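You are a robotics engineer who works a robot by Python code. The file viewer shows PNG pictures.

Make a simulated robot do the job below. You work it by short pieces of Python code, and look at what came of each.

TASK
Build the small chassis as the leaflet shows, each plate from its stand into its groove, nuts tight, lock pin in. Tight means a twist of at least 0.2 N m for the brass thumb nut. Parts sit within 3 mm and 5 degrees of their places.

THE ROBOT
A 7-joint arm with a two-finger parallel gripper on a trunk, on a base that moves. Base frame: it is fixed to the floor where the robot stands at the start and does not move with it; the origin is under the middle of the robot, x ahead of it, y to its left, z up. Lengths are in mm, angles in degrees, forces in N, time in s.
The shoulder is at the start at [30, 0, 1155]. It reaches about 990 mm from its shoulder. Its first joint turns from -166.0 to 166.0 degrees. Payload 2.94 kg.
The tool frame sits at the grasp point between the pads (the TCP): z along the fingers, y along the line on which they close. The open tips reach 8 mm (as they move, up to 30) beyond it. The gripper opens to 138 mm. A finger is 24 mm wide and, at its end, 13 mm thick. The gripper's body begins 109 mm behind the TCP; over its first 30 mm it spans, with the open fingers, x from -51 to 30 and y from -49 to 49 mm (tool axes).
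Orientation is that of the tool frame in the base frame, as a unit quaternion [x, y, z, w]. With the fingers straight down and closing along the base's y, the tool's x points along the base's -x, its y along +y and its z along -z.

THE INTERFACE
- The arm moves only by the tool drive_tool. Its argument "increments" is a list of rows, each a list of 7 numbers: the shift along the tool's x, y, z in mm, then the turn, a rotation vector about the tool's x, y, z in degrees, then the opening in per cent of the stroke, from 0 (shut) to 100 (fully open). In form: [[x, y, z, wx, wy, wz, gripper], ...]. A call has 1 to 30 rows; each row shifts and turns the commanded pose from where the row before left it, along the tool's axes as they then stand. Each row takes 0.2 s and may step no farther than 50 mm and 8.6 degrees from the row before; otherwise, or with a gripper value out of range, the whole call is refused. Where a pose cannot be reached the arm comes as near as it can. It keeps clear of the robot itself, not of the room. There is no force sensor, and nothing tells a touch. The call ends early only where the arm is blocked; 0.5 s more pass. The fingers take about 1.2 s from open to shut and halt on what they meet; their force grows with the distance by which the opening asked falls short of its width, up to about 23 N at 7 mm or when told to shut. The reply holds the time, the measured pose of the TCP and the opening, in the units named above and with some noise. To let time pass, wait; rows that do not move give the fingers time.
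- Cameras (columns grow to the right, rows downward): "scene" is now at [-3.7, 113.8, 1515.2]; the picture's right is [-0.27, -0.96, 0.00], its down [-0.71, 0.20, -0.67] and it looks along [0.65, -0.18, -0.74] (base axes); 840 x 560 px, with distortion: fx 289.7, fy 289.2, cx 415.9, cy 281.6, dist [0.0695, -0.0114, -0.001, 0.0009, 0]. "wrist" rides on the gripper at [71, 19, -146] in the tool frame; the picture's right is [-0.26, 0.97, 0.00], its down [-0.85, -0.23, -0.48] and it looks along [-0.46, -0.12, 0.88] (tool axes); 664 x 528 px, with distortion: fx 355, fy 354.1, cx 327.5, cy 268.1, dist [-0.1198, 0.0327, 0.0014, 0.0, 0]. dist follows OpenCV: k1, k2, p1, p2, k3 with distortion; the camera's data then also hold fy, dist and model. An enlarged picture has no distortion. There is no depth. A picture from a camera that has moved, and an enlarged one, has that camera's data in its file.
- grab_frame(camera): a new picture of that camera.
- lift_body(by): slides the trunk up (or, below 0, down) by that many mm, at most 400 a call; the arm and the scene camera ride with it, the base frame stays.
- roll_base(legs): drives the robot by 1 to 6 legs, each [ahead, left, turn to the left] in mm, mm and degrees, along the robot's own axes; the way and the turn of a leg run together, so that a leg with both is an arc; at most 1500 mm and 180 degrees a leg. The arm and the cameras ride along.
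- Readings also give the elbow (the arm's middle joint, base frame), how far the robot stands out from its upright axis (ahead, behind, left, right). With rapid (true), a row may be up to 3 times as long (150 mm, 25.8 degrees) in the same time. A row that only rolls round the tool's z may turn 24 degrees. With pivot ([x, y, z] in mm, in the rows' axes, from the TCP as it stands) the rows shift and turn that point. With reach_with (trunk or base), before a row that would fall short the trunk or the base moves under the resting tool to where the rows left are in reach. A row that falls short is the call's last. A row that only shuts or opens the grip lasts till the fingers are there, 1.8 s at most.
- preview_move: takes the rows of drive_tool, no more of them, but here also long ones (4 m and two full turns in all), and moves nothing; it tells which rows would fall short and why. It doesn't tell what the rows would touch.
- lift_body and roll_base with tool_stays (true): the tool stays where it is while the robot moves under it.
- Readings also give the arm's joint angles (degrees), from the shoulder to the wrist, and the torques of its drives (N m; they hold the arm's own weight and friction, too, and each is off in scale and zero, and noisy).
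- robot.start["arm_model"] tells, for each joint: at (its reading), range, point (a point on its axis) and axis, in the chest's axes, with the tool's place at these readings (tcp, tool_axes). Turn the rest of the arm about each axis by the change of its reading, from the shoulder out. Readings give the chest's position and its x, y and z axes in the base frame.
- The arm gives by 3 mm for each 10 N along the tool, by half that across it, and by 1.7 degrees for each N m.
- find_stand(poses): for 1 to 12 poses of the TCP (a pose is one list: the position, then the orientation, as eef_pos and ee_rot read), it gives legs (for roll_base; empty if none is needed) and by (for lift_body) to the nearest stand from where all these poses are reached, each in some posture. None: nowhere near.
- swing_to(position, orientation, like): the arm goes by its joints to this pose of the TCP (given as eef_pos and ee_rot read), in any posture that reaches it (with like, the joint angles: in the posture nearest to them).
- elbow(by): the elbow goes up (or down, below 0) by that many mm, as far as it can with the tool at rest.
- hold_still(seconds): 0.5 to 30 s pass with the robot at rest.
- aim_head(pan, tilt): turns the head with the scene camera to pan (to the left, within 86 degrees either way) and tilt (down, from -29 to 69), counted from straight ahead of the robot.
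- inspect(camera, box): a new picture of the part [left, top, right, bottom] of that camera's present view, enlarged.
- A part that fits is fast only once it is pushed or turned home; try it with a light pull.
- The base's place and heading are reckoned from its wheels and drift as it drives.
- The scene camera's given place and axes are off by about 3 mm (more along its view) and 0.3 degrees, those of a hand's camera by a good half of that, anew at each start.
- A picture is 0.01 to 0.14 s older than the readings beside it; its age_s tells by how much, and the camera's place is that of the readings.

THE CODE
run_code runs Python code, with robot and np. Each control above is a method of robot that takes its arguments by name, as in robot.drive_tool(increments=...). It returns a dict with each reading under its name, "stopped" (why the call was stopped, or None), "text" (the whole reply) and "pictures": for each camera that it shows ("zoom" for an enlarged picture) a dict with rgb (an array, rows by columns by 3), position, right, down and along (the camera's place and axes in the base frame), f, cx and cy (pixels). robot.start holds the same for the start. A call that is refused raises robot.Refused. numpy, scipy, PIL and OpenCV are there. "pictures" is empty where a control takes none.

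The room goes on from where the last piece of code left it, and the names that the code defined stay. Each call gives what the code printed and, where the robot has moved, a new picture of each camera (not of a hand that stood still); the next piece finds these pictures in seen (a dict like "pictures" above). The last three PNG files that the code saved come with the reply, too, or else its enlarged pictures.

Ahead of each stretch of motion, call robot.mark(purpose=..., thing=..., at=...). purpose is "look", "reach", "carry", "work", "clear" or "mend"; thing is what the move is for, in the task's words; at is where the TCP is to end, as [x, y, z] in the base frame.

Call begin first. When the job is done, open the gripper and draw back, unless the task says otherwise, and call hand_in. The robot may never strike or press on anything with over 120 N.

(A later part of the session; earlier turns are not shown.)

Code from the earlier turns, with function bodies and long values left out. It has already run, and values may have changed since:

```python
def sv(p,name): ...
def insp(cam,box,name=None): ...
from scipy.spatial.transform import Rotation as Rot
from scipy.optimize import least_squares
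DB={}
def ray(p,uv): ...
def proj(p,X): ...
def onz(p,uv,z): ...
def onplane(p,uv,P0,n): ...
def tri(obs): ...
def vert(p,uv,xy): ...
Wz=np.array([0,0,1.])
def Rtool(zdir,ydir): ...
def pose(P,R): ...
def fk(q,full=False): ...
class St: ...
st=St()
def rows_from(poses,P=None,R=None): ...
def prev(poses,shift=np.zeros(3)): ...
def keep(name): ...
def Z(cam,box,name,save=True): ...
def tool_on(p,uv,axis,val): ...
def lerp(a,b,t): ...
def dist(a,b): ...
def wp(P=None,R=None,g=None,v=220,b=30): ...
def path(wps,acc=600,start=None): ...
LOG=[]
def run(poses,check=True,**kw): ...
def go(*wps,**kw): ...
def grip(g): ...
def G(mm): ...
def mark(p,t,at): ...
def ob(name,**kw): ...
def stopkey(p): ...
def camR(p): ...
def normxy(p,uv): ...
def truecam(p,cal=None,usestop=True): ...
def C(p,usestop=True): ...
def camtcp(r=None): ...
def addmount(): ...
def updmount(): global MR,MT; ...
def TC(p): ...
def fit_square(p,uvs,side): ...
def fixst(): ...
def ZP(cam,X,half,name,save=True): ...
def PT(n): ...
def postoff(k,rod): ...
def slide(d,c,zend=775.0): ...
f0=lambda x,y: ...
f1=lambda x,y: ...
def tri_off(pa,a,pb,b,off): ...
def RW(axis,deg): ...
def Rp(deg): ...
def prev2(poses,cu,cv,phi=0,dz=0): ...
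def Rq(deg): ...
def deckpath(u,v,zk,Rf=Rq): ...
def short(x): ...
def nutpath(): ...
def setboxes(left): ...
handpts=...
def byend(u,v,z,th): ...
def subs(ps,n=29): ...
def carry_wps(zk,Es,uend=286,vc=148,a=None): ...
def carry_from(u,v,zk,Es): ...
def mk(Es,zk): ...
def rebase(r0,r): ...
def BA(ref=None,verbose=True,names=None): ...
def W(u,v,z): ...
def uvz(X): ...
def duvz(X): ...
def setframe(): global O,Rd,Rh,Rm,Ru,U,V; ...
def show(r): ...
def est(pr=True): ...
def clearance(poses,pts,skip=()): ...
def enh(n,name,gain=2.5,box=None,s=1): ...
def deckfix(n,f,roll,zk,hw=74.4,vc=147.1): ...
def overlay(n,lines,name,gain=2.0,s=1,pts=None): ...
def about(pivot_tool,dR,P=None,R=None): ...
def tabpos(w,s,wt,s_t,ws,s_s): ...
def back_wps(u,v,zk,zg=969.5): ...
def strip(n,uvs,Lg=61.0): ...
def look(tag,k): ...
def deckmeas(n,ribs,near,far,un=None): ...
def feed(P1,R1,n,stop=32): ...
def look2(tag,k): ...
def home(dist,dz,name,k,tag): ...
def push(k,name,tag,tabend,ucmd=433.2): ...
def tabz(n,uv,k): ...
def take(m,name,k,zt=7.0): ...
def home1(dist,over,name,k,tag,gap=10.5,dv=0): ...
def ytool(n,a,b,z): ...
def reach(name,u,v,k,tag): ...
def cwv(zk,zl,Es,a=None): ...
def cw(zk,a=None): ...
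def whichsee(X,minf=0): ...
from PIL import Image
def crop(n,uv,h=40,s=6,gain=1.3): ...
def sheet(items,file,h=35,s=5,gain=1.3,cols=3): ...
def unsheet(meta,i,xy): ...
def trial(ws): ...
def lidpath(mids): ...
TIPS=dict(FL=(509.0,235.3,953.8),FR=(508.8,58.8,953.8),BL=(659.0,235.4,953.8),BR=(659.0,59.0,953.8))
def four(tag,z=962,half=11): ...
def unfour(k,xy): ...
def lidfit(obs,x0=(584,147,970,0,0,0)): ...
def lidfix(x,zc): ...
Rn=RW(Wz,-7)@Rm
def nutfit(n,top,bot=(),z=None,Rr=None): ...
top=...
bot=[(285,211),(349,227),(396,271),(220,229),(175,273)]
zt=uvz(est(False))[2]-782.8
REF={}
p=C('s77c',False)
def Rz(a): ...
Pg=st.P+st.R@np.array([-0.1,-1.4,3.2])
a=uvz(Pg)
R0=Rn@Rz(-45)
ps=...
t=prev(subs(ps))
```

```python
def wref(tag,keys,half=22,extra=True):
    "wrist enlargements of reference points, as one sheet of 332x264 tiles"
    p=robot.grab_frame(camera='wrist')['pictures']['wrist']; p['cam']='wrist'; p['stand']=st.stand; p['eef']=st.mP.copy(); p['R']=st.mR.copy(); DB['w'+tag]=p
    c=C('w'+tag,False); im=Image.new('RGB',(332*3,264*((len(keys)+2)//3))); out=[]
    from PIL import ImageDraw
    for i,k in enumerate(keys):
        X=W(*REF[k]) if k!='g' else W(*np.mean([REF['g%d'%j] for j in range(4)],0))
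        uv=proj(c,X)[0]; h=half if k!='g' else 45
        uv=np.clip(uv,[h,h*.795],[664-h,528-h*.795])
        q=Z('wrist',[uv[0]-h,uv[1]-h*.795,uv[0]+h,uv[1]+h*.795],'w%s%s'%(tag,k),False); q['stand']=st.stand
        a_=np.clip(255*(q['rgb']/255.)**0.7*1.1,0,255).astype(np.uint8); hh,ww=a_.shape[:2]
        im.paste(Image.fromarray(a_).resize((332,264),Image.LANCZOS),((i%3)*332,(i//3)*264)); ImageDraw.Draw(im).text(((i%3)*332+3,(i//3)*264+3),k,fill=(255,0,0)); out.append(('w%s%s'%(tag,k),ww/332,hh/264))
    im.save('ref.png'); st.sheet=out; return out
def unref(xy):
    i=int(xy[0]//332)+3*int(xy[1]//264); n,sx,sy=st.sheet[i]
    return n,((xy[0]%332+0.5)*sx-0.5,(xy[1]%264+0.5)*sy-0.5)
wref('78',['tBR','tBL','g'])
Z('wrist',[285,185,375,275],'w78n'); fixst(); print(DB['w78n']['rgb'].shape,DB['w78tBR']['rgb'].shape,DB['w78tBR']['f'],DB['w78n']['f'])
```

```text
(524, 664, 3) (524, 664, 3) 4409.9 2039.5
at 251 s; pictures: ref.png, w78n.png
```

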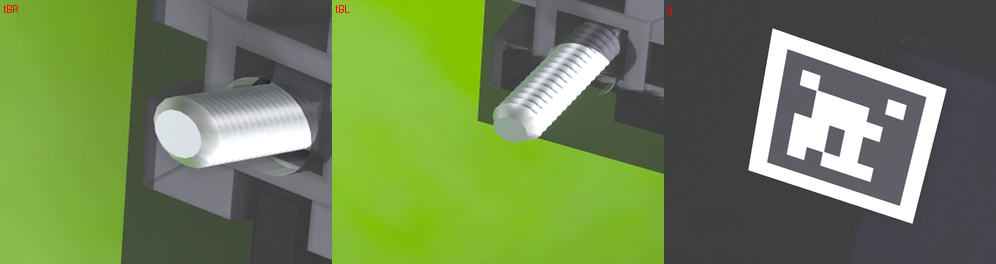

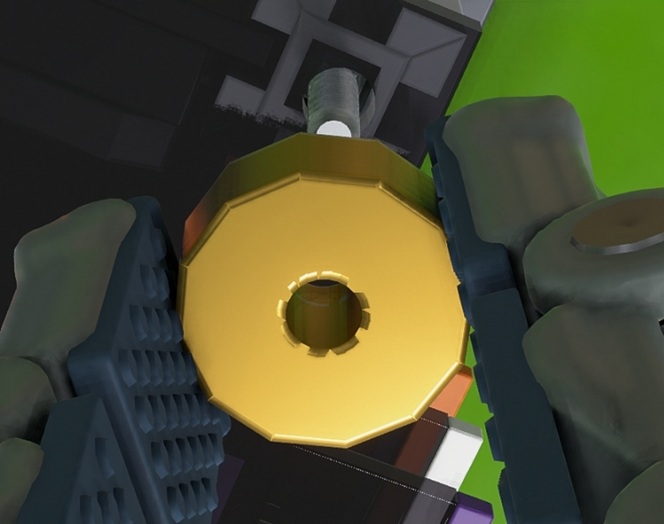

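```python
def pnp(obs,pr=True):
    "obs: (ref key, picture, uv). gives the tool pose (P,R) in the frame of the REF points"
    P0,R0_=st.mP.copy(),st.mR.copy(); L=[(W(*REF[k]),TC(n),np.array(uv,float),(1.0 if k[0]!='g' else 0.5)) for k,n,uv in obs]
    def pose(x): return P0+x[:3],Rot.from_rotvec(np.radians(x[3:])).as_matrix()@R0_
    def res(x):
        P,R=pose(x); r=[]
        for X,c,uv,w in L:
            Xt=R.T@(X-P); d=(Xt-c['position'])@c['along']; r+=list((proj(c,Xt)[0]-uv)*d/c['f']/0.3*w)
        return np.r_[r,x[:3]/[2,2,1.2],x[3:]/0.25]
    s=least_squares(res,np.zeros(6)); P,R=pose(s.x)
    if pr: print('tool',uvz(P).round(2),'vs cmd',duvz(P-st.P).round(2),'tilt',np.degrees(duvz(R[:,2])[:2]).round(2),'res mm',(s.fun[:-6]*0.3).round(1))
    return P,R
def U_(k,xy): n,uv=unref(xy); return (k,n,uv)
xn=nutfit('w78n',[(300,175),(380,181),(463,366),(417,420),(345,447),(272,441),(209,402),(183,265),(228,204)],[(302,132),(377,140),(230,162),(187,221)],Rr=13.5)
print('hole',onz(TC('w78n'),(323,314),xn[2]))
P,R=pnp([U_('tBR',(178,135)),U_('tBL',(511,130)),U_('g1',(772,29)),U_('g2',(946,89)),U_('g3',(913,223)),U_('g0',(749,170)),('tFR','w78n',(334,132)),('cFR','w78a',(449,192))])
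print('tip in tool',(R.T@(W(*TIPS['FR'])-P)).round(2))
```

```text
nut x,y,ztop,ang,R,h [-0.69 -0.07 20.4   6.35 13.5  11.68] rms 0.87
hole [-0.341 -0.072 20.401]
tool [ 510.75   57.75 1026.24] vs cmd [ 0.75 -2.25 -0.76] tilt [-0.21  0.34] res mm [ 0.3 -0.   0.4  0.  -0.7 -0.  -0.2  0.1 -0.5  0.2 -0.6 -0.1  0.   0.1  0.2 -0.2]
tip in tool [-1.53  0.95 72.45]
at 251 s; pictures: none, as the robot has not moved
```

```python
def aim(P,R,nut,X):
    "command that brings tool point nut to world X with the tool upright, given the measured pose P,R"
    z=R[:,2]; ax=np.cross(z,-Wz); dR=Rot.from_rotvec(ax).as_matrix()
    Pd=X-dR@R@np.array(nut); return st.P+(Pd-P), dR@st.R
nut=np.array([-0.5,-0.07,32.1])
P1,R1=aim(P,R,nut,W(*TIPS['FR'])+3*Wz)
go(wp(P1,R1,v=70)); est()
wref('79',['tBR','g']); Z('wrist',[285,175,385,275],'w79n'); ZP('scene',W(509,59,960),20,'s79a'); fixst()
```

```text
4 rows
t 252.1 stopped None | uvz [508.5  57.5 987.2] err [ 0.2 -3.1 -2.5] roterr [ 0.28  0.11 -0.31] gap 25.1
  q [ 67.4  27.5  47.5 114.4 -26.8  49.5 -69.4] tq [-0.24 -9.09  2.2  -5.39  0.1   0.   -0.14]
  offsets cam [-1.9 -1.6 -0.1] eef [ 0.2 -3.1 -2.5] fk [-0.2 -2.6 -1.4]
at 252 s; pictures: scene, wrist, ref.png, w79n.png, s79a.png
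```

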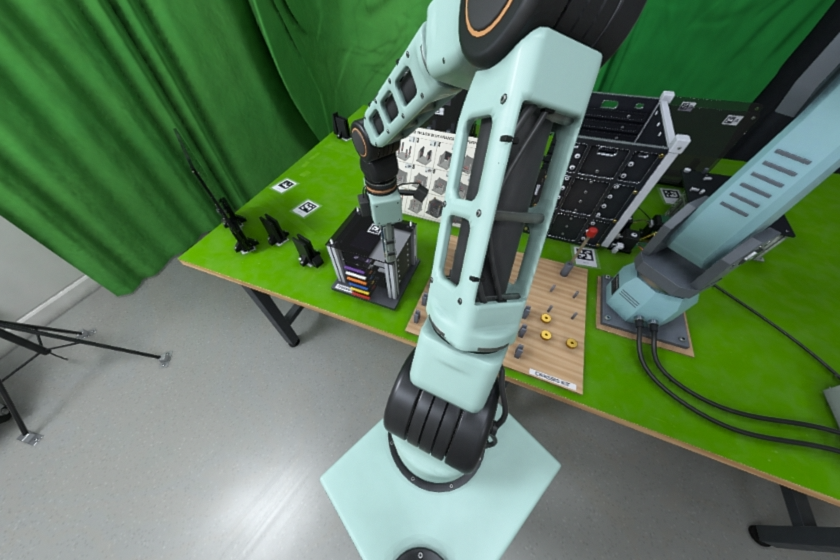

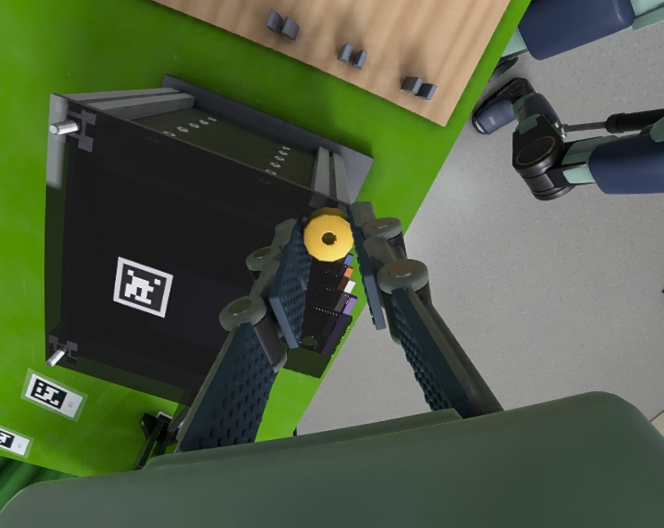

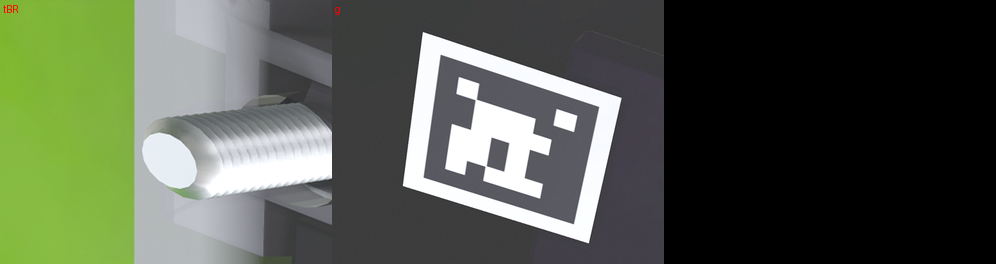

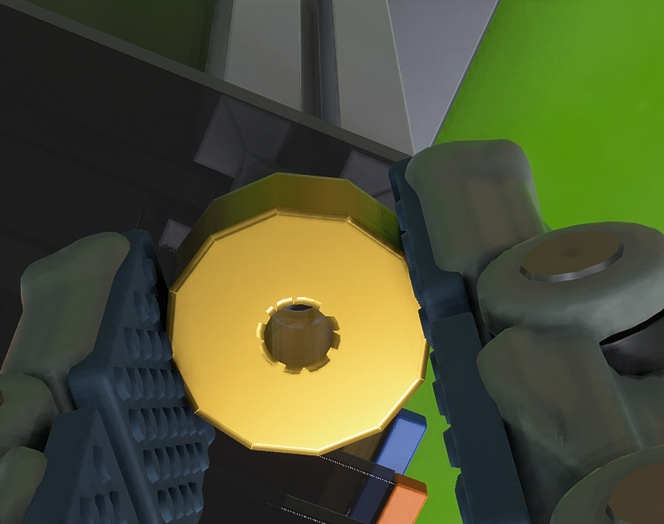

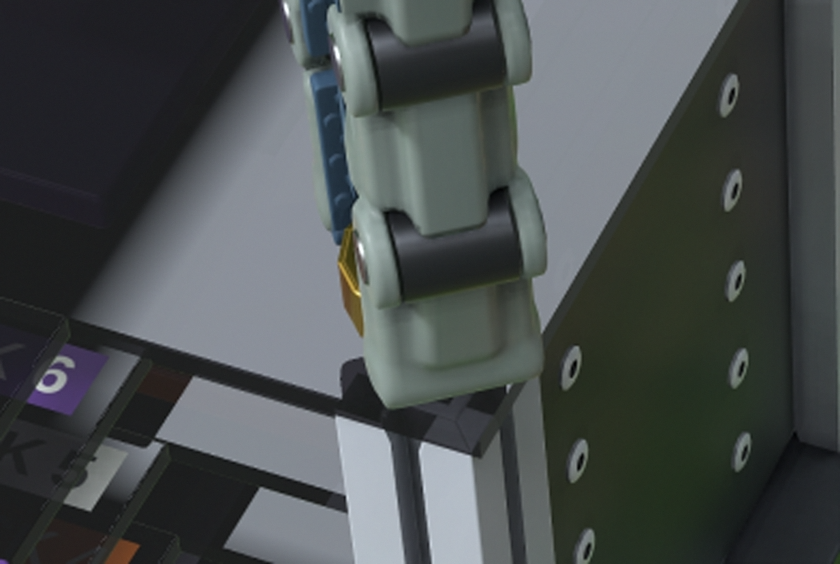

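```python
def addref(k,n,uv,z,P,R):
    c=TC(n); d=R@ray(c,uv) if 'ray' in globals() and False else None
    a=P+R@onz(c,uv,0); b=P+R@onz(c,uv,100); X=a+(b-a)*(z-a[2])/(b[2]-a[2]); REF[k]=uvz(X); print(k,REF[k].round(1),(REF[k]-np.array(TIPS[k[-2:]])).round(1) if k[-2:] in TIPS else '')
P78,R78=P,R
addref('p1FR','w78a',(291,131),937,P78,R78); addref('p2FR','w78a',(268,181),937,P78,R78); addref('p3FR','w78a',(248,228),937,P78,R78)
for k,xy in [('g1',(772,29)),('g2',(946,89)),('g3',(913,223)),('g0',(749,170))]:
    n='w78g'; addref(k,n,((xy[0]%332+0.5)*2-0.5,(xy[1]+0.5)*524/264-0.5),941.1,P78,R78)
P,R=pnp([U_('tBR',(169,159)),U_('g1',(423,32)),U_('g2',(621,98)),U_('g3',(589,242)),U_('g0',(403,185)),('p1FR','w79n',(221,94)),('p2FR','w79n',(194,159)),('p3FR','w79n',(169,219))])
print('tip in tool',(R.T@(W(*TIPS['FR'])-P)).round(2),'nut',nut)
```

```text
p1FR [520.4  46.7 937. ] [ 11.6 -12.1 -16.8]
p2FR [520.8  54.8 937. ] [ 12.   -4.  -16.8]
p3FR [521.   62.6 937. ] [ 12.2   3.8 -16.8]
g1 [621.6 129.9 941.1] 
g2 [585.4 129.8 941.1] 
g3 [585.2 165.8 941.1] 
g0 [621.3 165.9 941.1] 
tool [507.04  57.69 987.63] vs cmd [-1.25 -2.93 -2.03] tilt [ 0.09 -0.06] res mm [ 0.  -0.  -0.1 -0.  -0.1 -0.1  0.  -0.   0.  -0.   0.2  0.  -0.  -0.  -0.1  0. ]
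tip in tool [ 0.13 -2.05 33.83] nut [-0.5  -0.07 32.1 ]
at 252 s; pictures: none, as the robot has not moved
```

```python
P1,R1=aim(P,R,nut,W(*TIPS['FR'])+1.2*Wz)
run([(P1,R1,0.)],check=False); est()
wref('80',['tBR','g']); Z('wrist',[285,175,385,275],'w80n'); fixst()
```

```text
t 252.6 stopped None | uvz [511.3  58.7 988.2] err [ 1.  -2.6 -0.9] roterr [ 0.22  0.02 -0.31] gap 25.1
  q [ 67.2  27.9  47.3 113.8 -26.9  49.8 -69.5] tq [ 0.05 -8.74  1.97 -5.48  0.1   0.09 -0.18]
  offsets cam [-0.3 -2.  -0.5] eef [ 1.  -2.6 -0.9] fk [ 0.5 -2.2 -1. ]
at 253 s; pictures: scene, wrist, ref.png, w80n.png
```

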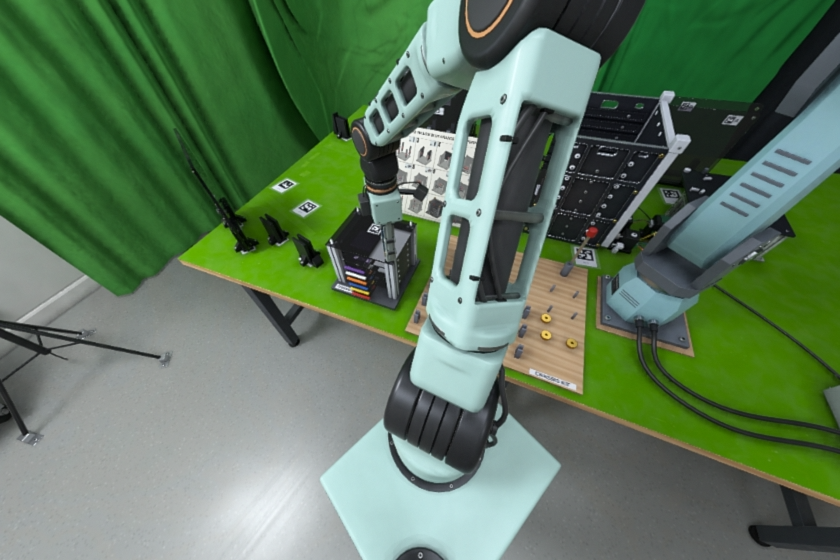

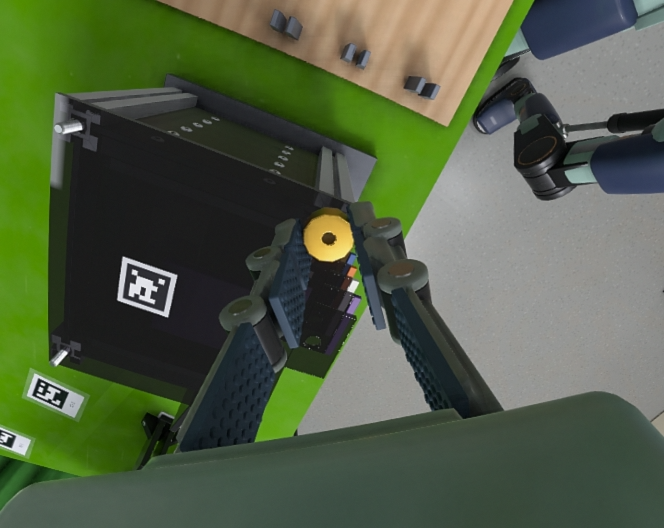

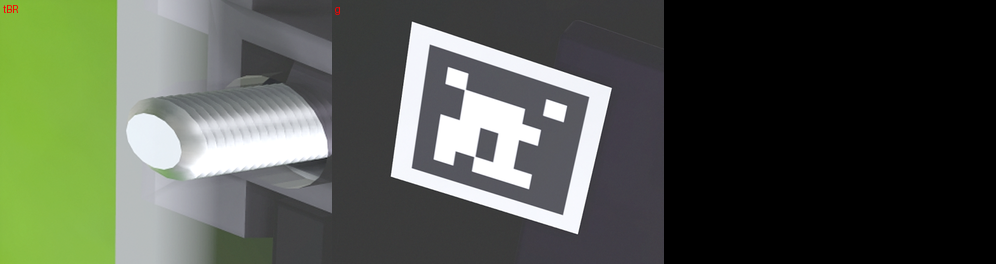

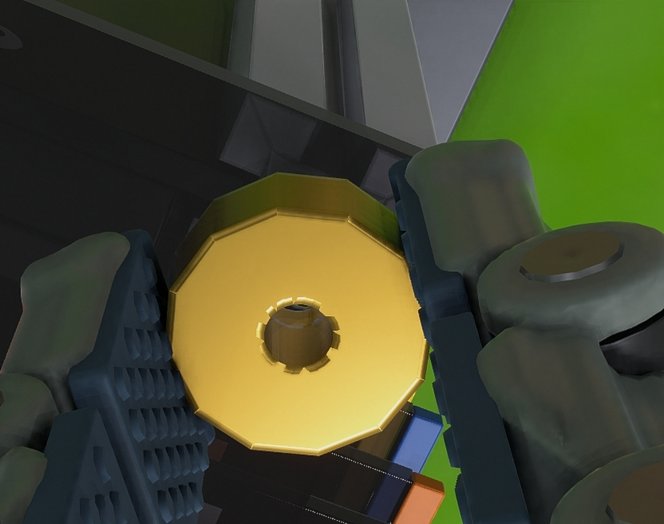

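```python
P,R=pnp([U_('tBR',(154,141)),U_('g1',(412,22)),U_('g2',(611,87)),U_('g3',(578,233)),U_('g0',(391,176)),('p1FR','w80n',(247,93)),('p2FR','w80n',(219,158))])
print('tip in tool',(R.T@(W(*TIPS['FR'])-P)).round(2),'nut',nut)
```

```text
tool [509.62  58.74 987.95] vs cmd [-0.68 -2.54 -1.18] tilt [ 0.03 -0.05] res mm [ 0.1  0.  -0.1 -0.  -0.1  0.  -0.  -0.   0.  -0.   0.1  0.  -0.1 -0. ]
tip in tool [-0.58  0.61 34.15] nut [-0.5  -0.07 32.1 ]
at 253 s; pictures: none, as the robot has not moved
```

```python
Pa=st.P+st.R@np.array([0,0.4,0])
run([(Pa-2.5*Wz,st.R,0.),(Pa-5*Wz,st.R,0.)],check=False); est()
wref('81',['tBR','g']); Z('wrist',[285,175,385,275],'w81n'); fixst()
```

```text
t 253.5 stopped None | uvz [509.   58.7 982.9] err [-1.  -2.3 -1.2] roterr [ 0.22  0.02 -0.31] gap 25.1
  q [ 66.7  28.4  46.8 114.1 -27.5  49.1 -69. ] tq [ 0.46 -8.76  1.96 -5.4   0.09  0.01 -0.24]
  offsets cam [ 0.7 -1.3 -1.3] eef [-1.  -2.3 -1.2] fk [ 0.3 -1.8 -1.3]
at 253 s; pictures: scene, wrist, ref.png, w81n.png
```

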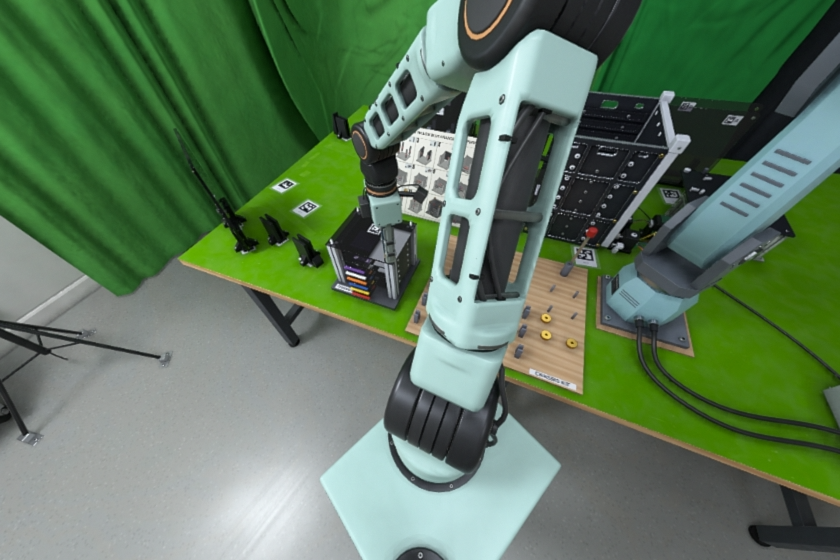

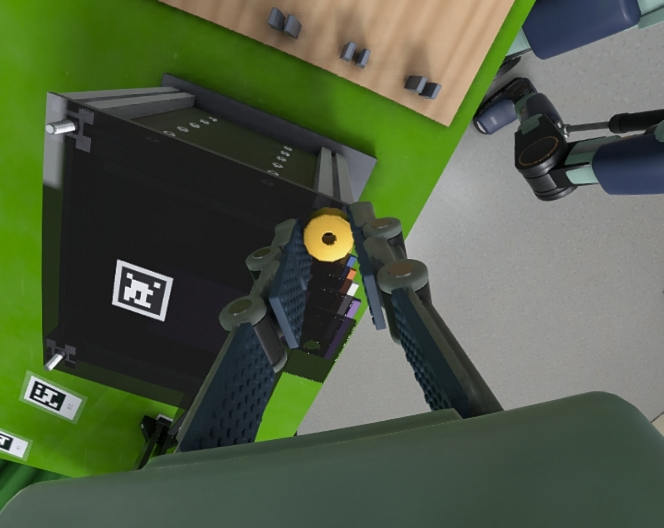

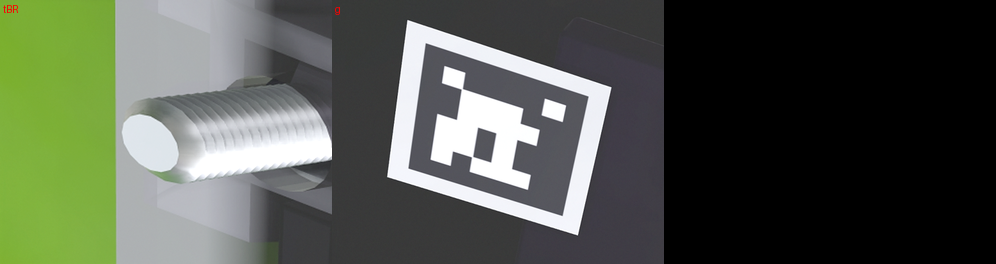

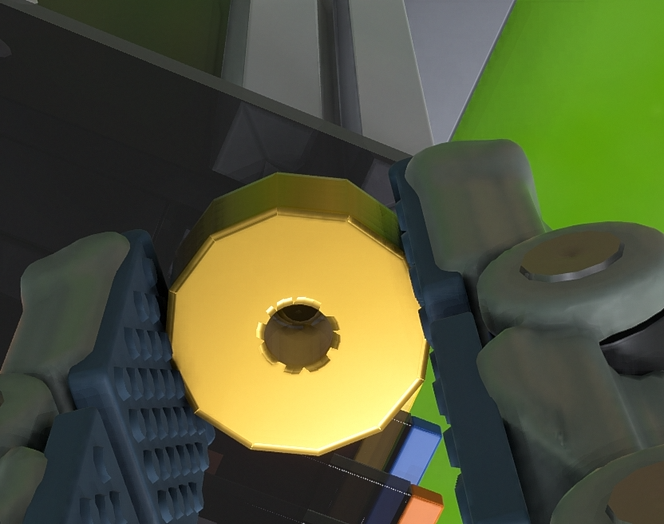

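```python
Pa=st.P.copy()
run([(Pa-2*Wz,st.R,0.),(Pa-4*Wz,st.R,0.)],check=False); est()
wref('82',['tBR','g']); Z('wrist',[285,175,385,275],'w82n'); fixst()
```

```text
t 254.2 stopped None | uvz [509.4  59.9 978.8] err [-0.6 -1.2 -1.3] roterr [ 0.38  0.06 -0.16] gap 25.1
  q [ 66.6  28.7  46.6 114.3 -27.6  48.5 -68.9] tq [ 1.81 -9.48  1.26 -5.03 -0.33  0.53 -0.15]
  offsets cam [-0.7 -1.  -1.6] eef [-0.6 -1.2 -1.3] fk [-0.1 -0.8 -0.4]
at 254 s; pictures: scene, wrist, ref.png, w82n.png
```

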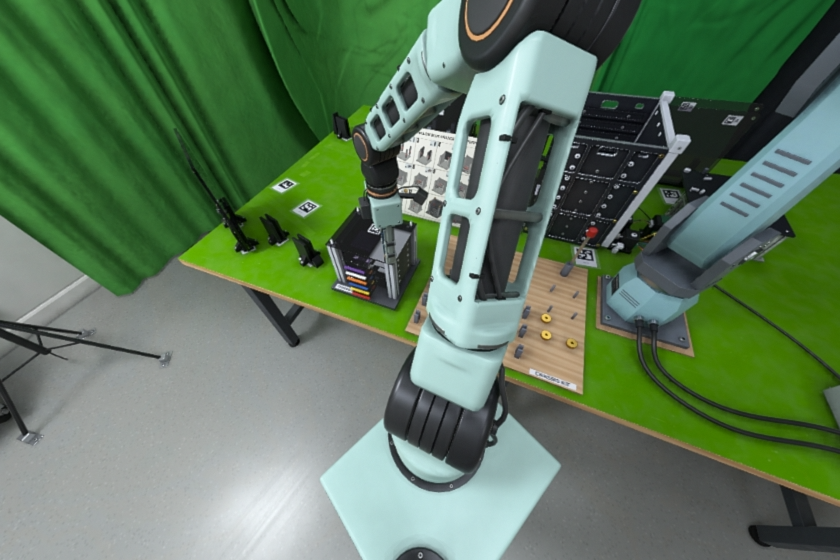

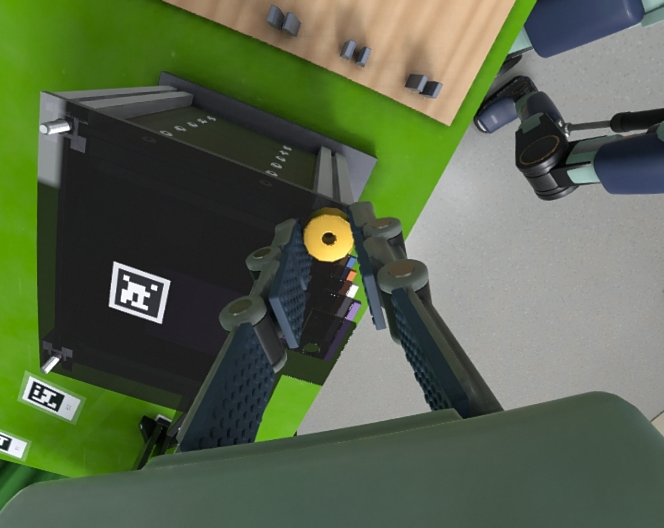

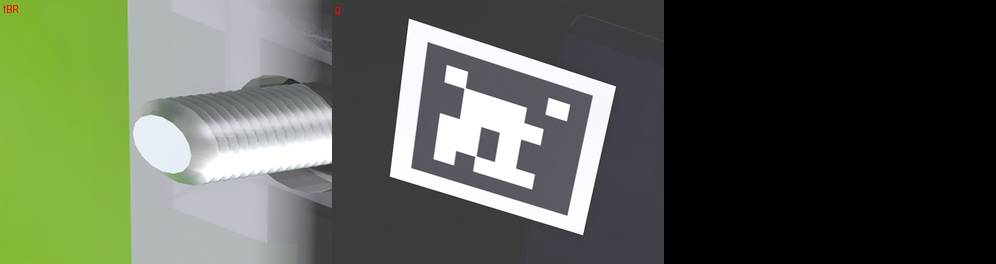

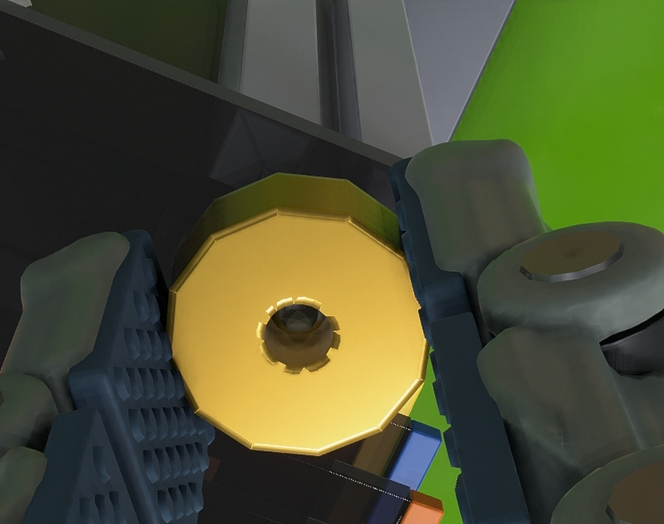

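```python
P,R=pnp([U_('tBR',(162,144)),U_('g1',(409,19)),U_('g2',(615,86)),U_('g3',(583,234)),U_('g0',(390,176)),('p1FR','w82n',(239,110)),('p2FR','w82n',(209,174))])
print('tip in tool',(R.T@(W(*TIPS['FR'])-P)).round(2),'nut',nut)
P_,R_=None,None
import cv2
print(cv2.__version__,hasattr(cv2,'aruco'))
print(st.r["joints allow a turn about the tool's z of"])
```

```text
tool [508.63  59.35 978.64] vs cmd [-1.36 -1.69 -1.49] tilt [-0.02  0.12] res mm [ 0.1 -0.  -0.1 -0.  -0.1  0.  -0.  -0.   0.  -0.   0.1 -0.1 -0.   0.2]
tip in tool [ 0.59  0.23 24.84] nut [-0.5  -0.07 32.1 ]
4.12.0 True
[320.0, -130.0]
at 254 s; pictures: none, as the robot has not moved
```

```python
print(onz(TC('w82n'),(297,318),24.84))
Pa=st.P+st.R@np.array([-0.6,0,0])
run([(Pa-1.5*Wz,st.R,0.),(Pa-3*Wz,st.R,0.)],check=False); est()
wref('83',['tBR','g']); Z('wrist',[285,175,385,275],'w83n'); fixst(); Z('wrist',[315,226,343,250],'w83b',False); fixst(); enh('w83b','w83b.png',2.5)
```

```text
[-0.358 -0.157 24.84 ]
t 254.8 stopped None | uvz [509.4  59.9 978.8] err [-0.2 -1.6  1.7] roterr [ 0.22  0.02 -0.16] gap 25.1
  q [ 66.4  28.8  46.5 114.2 -27.8  48.6 -68.7] tq [ 0.1  -6.71  0.84 -3.86 -0.14 -0.15 -0.11]
  offsets cam [-0.3 -1.5  1.3] eef [-0.2 -1.6  1.7] fk [ 0.4 -1.7  2.7]
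at 255 s; pictures: scene, wrist, ref.png, w83n.png, w83b.png
```

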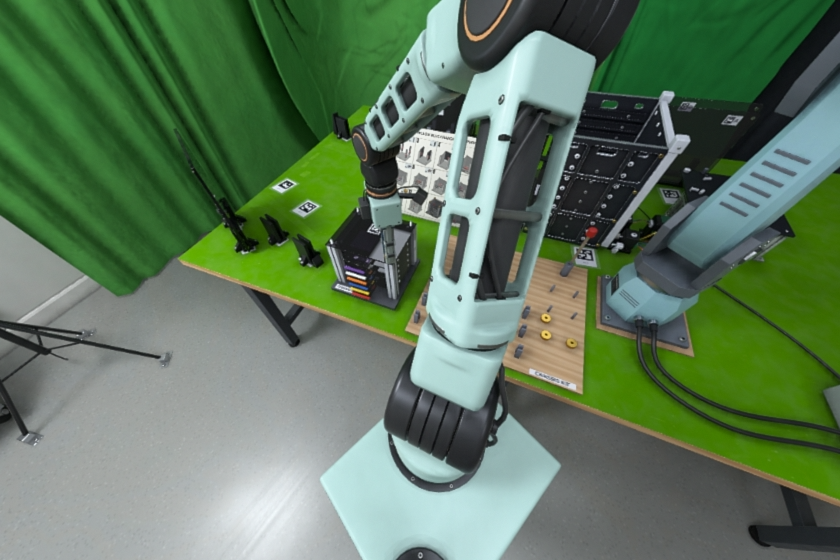

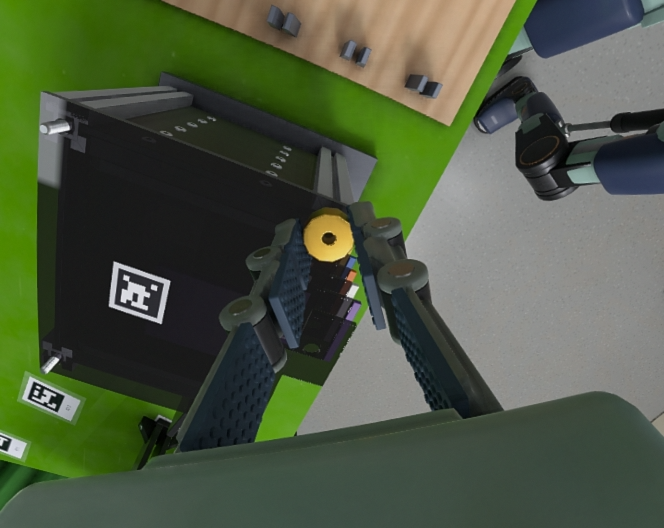

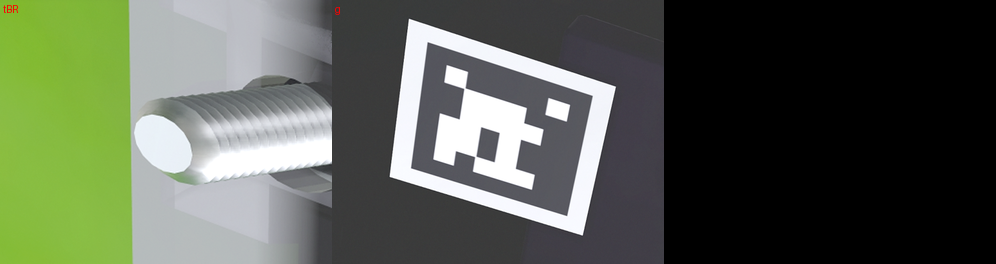

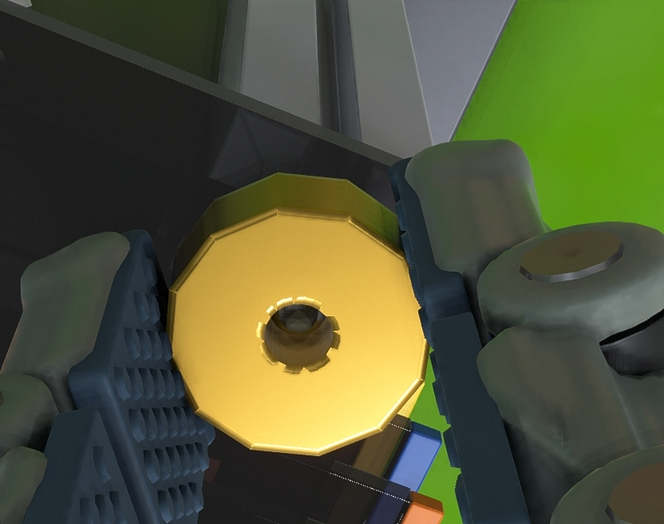

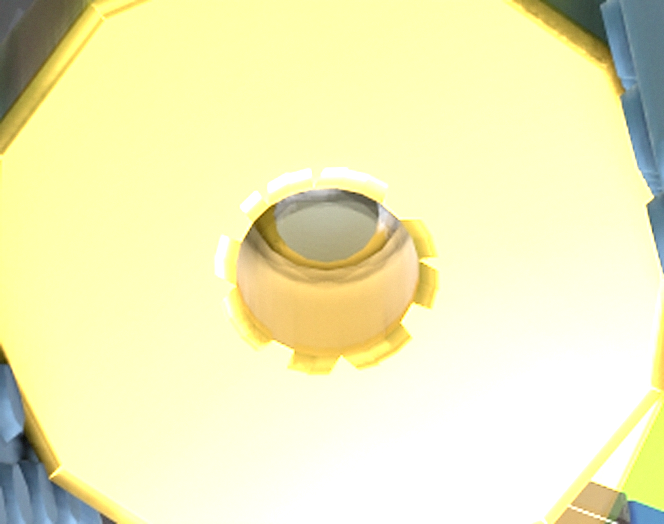

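```python
def roll(deg,g=None,step=24.0):
    g=st.g if g is None else g
    n=int(np.ceil(abs(deg)/step-1e-9)); d=deg/n
    r=robot.drive_tool(increments=[[0,0,0,0,0,d,g]]*n)
    st.R=st.R@Rz(deg); st.g=g; show(r)
    LOG.append((r['t'],st.P.copy(),st.R.copy(),st.mP.copy(),st.mR.copy(),np.array(r['joint angles']),np.array(r['joint torques']),r['finger_gap']))
    if r['stopped'] or 'short' in r['text']: print(r['text'])
    return r
mark('work','thumb nut',st.mP)
r=roll(232); est()
Z('wrist',[285,175,385,275],'w84n'); ZP('scene',W(509,59,955),20,'s84a'); fixst()
```

```text
t 257.5 stopped None | uvz [508.5  59.2 978.3] err [-1.1 -2.3  1.2] roterr [ 0.18  0.06 -0.33] gap 25.1
  q [ 24.9  21.5  -4.1 114.3   2.1  44.2 137.7] tq [ 0.24 -7.95 -1.06 -4.09  0.04 -0.24 -0.1 ]
  offsets cam [-1.  -1.6  1.2] eef [-1.1 -2.3  1.2] fk [ 0.3 -2.   0.8]
at 257 s; pictures: scene, wrist, w84n.png, s84a.png
```

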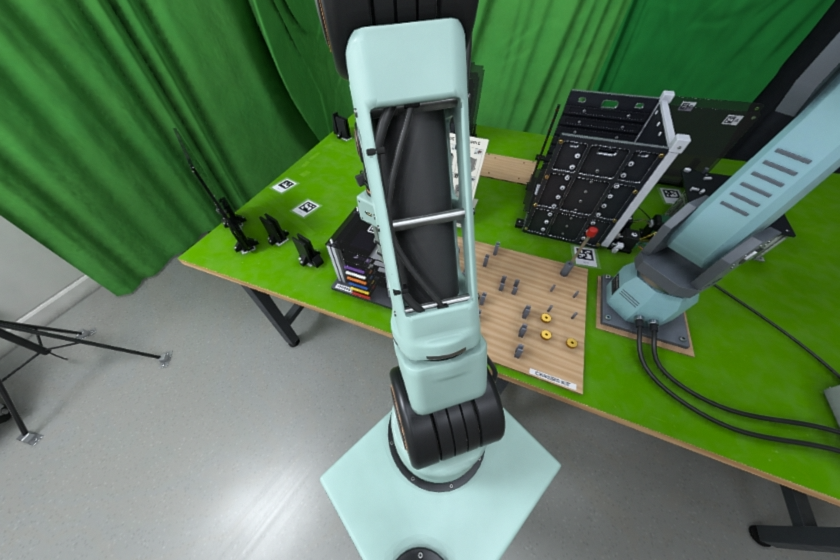

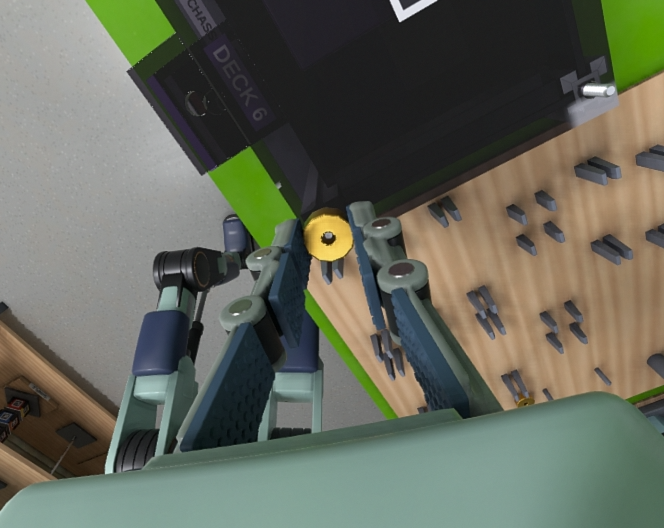

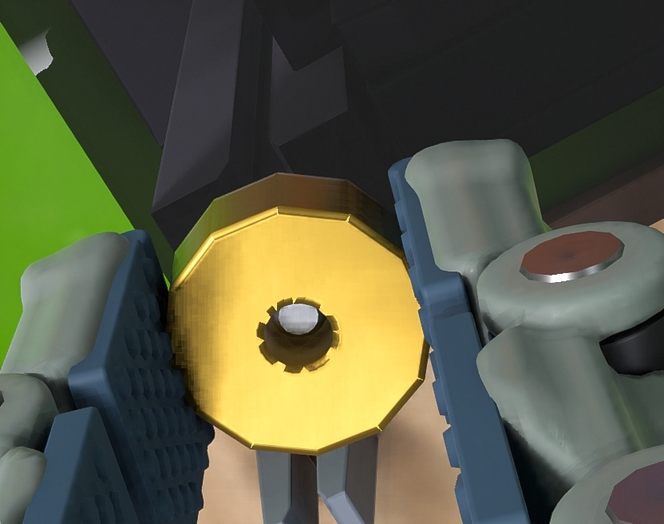

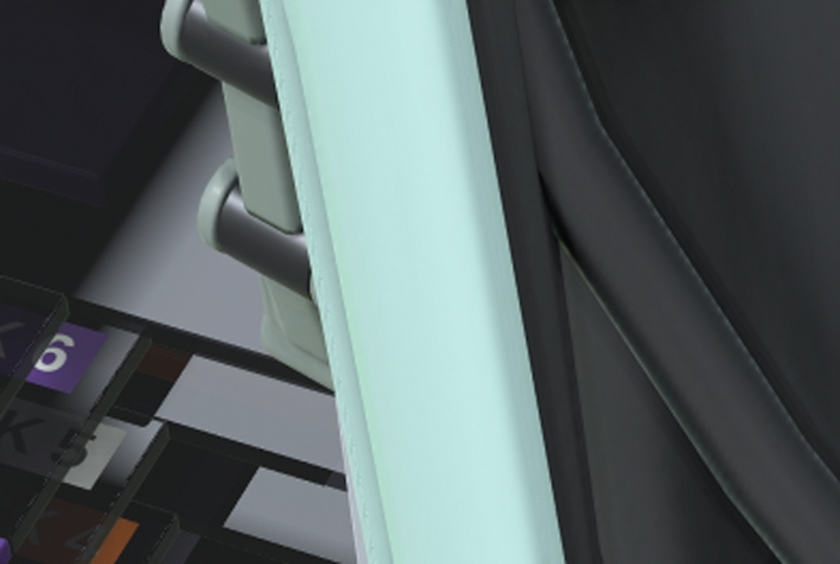

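```python
print(st.r["joints allow a turn about the tool's z of"])
def rows(rs,**kw):
    "raw rows, with the commanded pose kept up to date"
    r=robot.drive_tool(increments=[[float(v) for v in q] for q in rs],**kw)
    for q in rs:
        st.P=st.P+st.R@np.array(q[:3],float); st.R=st.R@Rot.from_rotvec(np.radians(q[3:6])).as_matrix(); st.g=q[6]
    show(r); LOG.append((r['t'],st.P.copy(),st.R.copy(),st.mP.copy(),st.mR.copy(),np.array(r['joint angles']),np.array(r['joint torques']),r['finger_gap']))
    print('  turn range',r["joints allow a turn about the tool's z of"])
    if r['stopped'] or 'short' in r['text']: print(r['text']); raise RuntimeError('stopped or short')
    return r
def rr(deg,g): n=int(np.ceil(abs(deg)/24-1e-9)); return [[0,0,0,0,0,deg/n,g]]*n
GO=G(37)
rs=[[0,0,-2.0,0,0,0,0],[0,0,0,0,0,0,GO]]+rr(-368.65,GO)
print(robot.preview_move(increments=rs)['text'])
rows(rs); est()
Z('wrist',[285,175,385,275],'w85n'); ZP('scene',W(509,59,955),20,'s85a'); fixst()
```

```text
[80.0, -360.0]
every row is in reach
t 262.5 stopped None | uvz [510.3  58.9 977.4] err [ 0.7 -2.6 -1.7] roterr [ 0.37  0.19 -0.55] gap 37.4
  q [  86.4   74.4   94.5  114.2  -73.8   87.6 -172.6] tq [ -0.32 -10.18   6.35  -1.88   0.22   0.11  -0.13]
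  turn range [360.0, 0.0]
  offsets cam [-0.5 -1.4 -0.7] eef [ 0.7 -2.6 -1.7] fk [ 1.1 -3.5 -1.2]
at 262 s; pictures: scene, wrist, w85n.png, s85a.png
```

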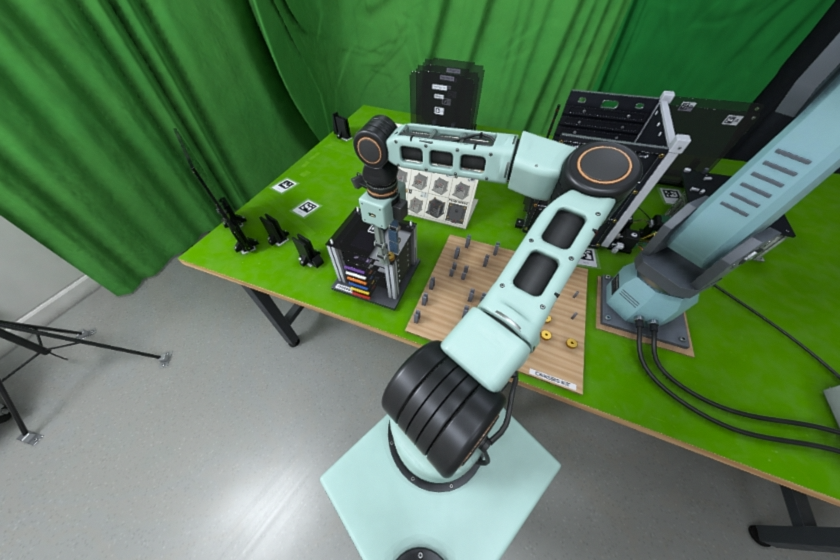

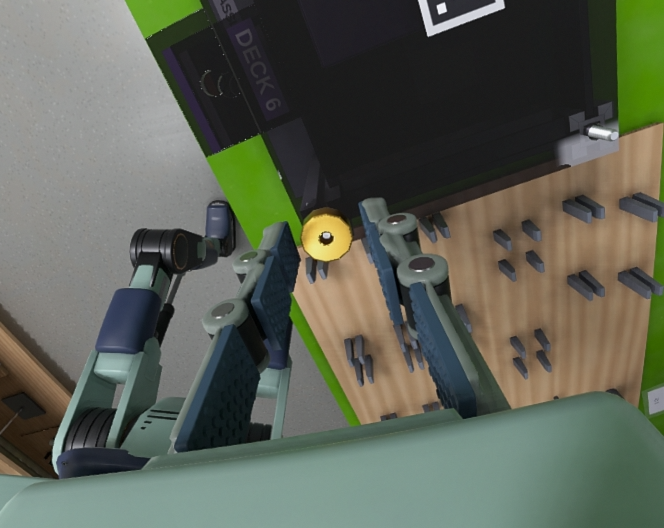

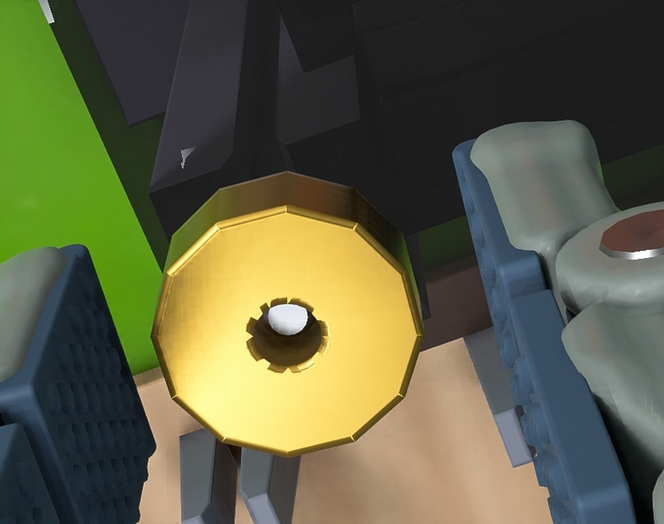

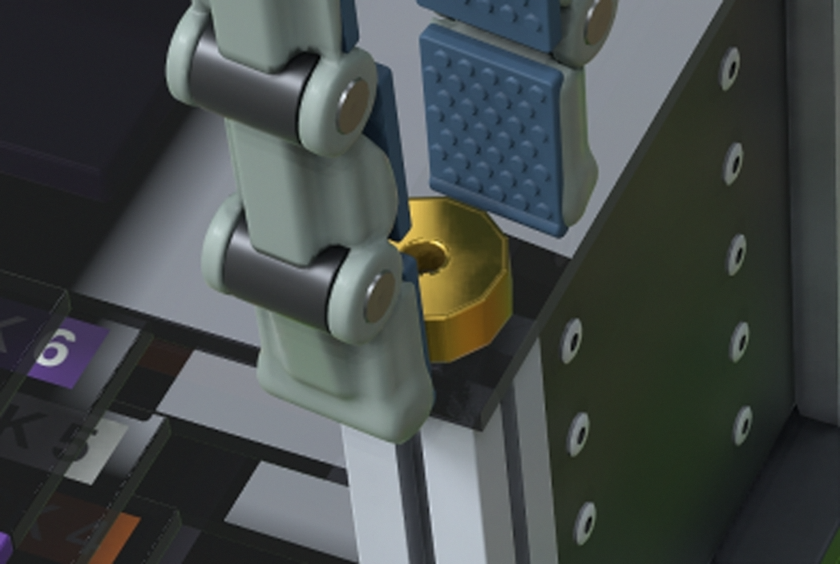

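```python
from scipy.spatial import ConvexHull
def nutauto(n,z=None,x0=(0,0,20.4),show_=False):
    p=TC(n); a=DB[n]['rgb']; hsv=cv2.cvtColor(a,cv2.COLOR_RGB2HSV).astype(float)
    m=((hsv[...,0]>=13)&(hsv[...,0]<=33)&(hsv[...,1]>115)&(hsv[...,2]>28)).astype(np.uint8)
    c0=proj(p,np.array([x0[0],x0[1],x0[2]+4.]))[0]; rad=p['f']/185*13.5
    yy,xx=np.mgrid[:m.shape[0],:m.shape[1]]; m[np.hypot(xx-c0[0],yy-c0[1])>rad*1.45]=0
    m=cv2.morphologyEx(m,cv2.MORPH_OPEN,np.ones((3,3),np.uint8)); m=cv2.morphologyEx(m,cv2.MORPH_CLOSE,np.ones((5,5),np.uint8))
    cs,_=cv2.findContours(m,cv2.RETR_EXTERNAL,cv2.CHAIN_APPROX_NONE); c=max(cs,key=cv2.contourArea)[:,0].astype(float)[::3]
    def poly(x):
        an=np.radians(x[3]+30*np.arange(12)); q=np.concatenate([proj(p,np.stack([x[0]+13.5*np.cos(an),x[1]+13.5*np.sin(an),np.full(12,x[2]+dz)],1)) for dz in(0.4,11.3)])
        return ConvexHull(q).equations
    def res(x):
        E=poly(x); d=(c@E[:,:2].T+E[:,2]).max(1)+0.5
        return np.r_[d,0 if z is None else (x[2]-z)*30]
    best=min((least_squares(res,[x0[0],x0[1],x0[2],a0],loss='cauchy',f_scale=0.8) for a0 in(0,7.5,15,22.5)),key=lambda s:s.cost); x=best.x; x[3]%=30
    print('nut',x.round(2),'inliers %.2f'%np.mean(np.abs(best.fun)<1.5)); return x
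xn=nutfit('w85n',[(287,206),(355,221),(404,265),(424,331),(407,393),(357,441),(290,457),(222,443),(171,399),(151,338),(166,273),(217,223)],Rr=13.5)
for n in ['w77a','w78n','w82n','w84n','w85n']: nutauto(n)
print('elbow',uvz(np.array(st.r['elbow'])).round(0))
```

```text
nut x,y,ztop,ang,R,h [ 0.55 -0.87 18.69 14.11 13.5  12.  ] rms 1.47
nut [-0.33 -1.5  22.57 14.59] inliers 0.86
nut [-0.53 -0.04 19.74  6.08] inliers 0.56
nut [-0.65 -0.07 19.9   5.99] inliers 0.50
nut [-1.13 -0.24 21.27  6.53] inliers 0.58
nut [-0.62 -1.26 20.65 15.11] inliers 0.80
elbow [ 489. -294. 1255.]
at 262 s; pictures: none, as the robot has not moved
```

```python
rs=[[-0.5,-1.1,0.2,0,0,0,GO],[0,0,0,0,0,0,0]]+rr(384,0)
print(robot.preview_move(increments=rs)['text'])
rows(rs); est(); Z('wrist',[285,175,385,275],'w86n'); fixst(); nutauto('w86n')
rs=[[0,0,0,0,0,0,GO],[0,0,1.05,0,0,-8,GO]]+rr(-352,GO)
rows(rs); est(); Z('wrist',[285,175,385,275],'w87n'); fixst(); nutauto('w87n')
```

```text
every row is in reach
t 267.0 stopped None | uvz [508.4  57.9 976.8] err [-0.  -3.2 -2.1] roterr [ 0.18  0.07 -0.67] gap 24.9
  q [ 53.3  24.1  29.9 114.7 -16.9  45.4 169.9] tq [ -0.99 -10.6    2.01  -6.57   0.37  -0.38  -0.14]
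  turn range [70.0, -360.0]
  offsets cam [-1.  -2.6 -1.9] eef [-0.  -3.2 -2.1] fk [ 0.  -3.  -2.2]
nut [-0.   -0.22 20.93  6.83] inliers 0.50
t 271.1 stopped None | uvz [508.4  59.4 977. ] err [-0.  -1.7 -0.9] roterr [ 0.33  0.27 -0.01] gap 37.1
  q [  86.6   69.4   91.2  114.4  -70.6   82.5 -150.5] tq [ 0.61 -9.88  6.26 -1.83  0.12  0.11 -0.17]
  turn range [360.0, -20.0]
  offsets cam [-0.2 -1.6 -1.7] eef [-0.  -1.7 -0.9] fk [ 1.2 -1.8 -0.8]
nut [-0.93  0.11 20.12  8.26] inliers 0.63
at 271 s; pictures: scene, wrist, w86n.png, w87n.png
```

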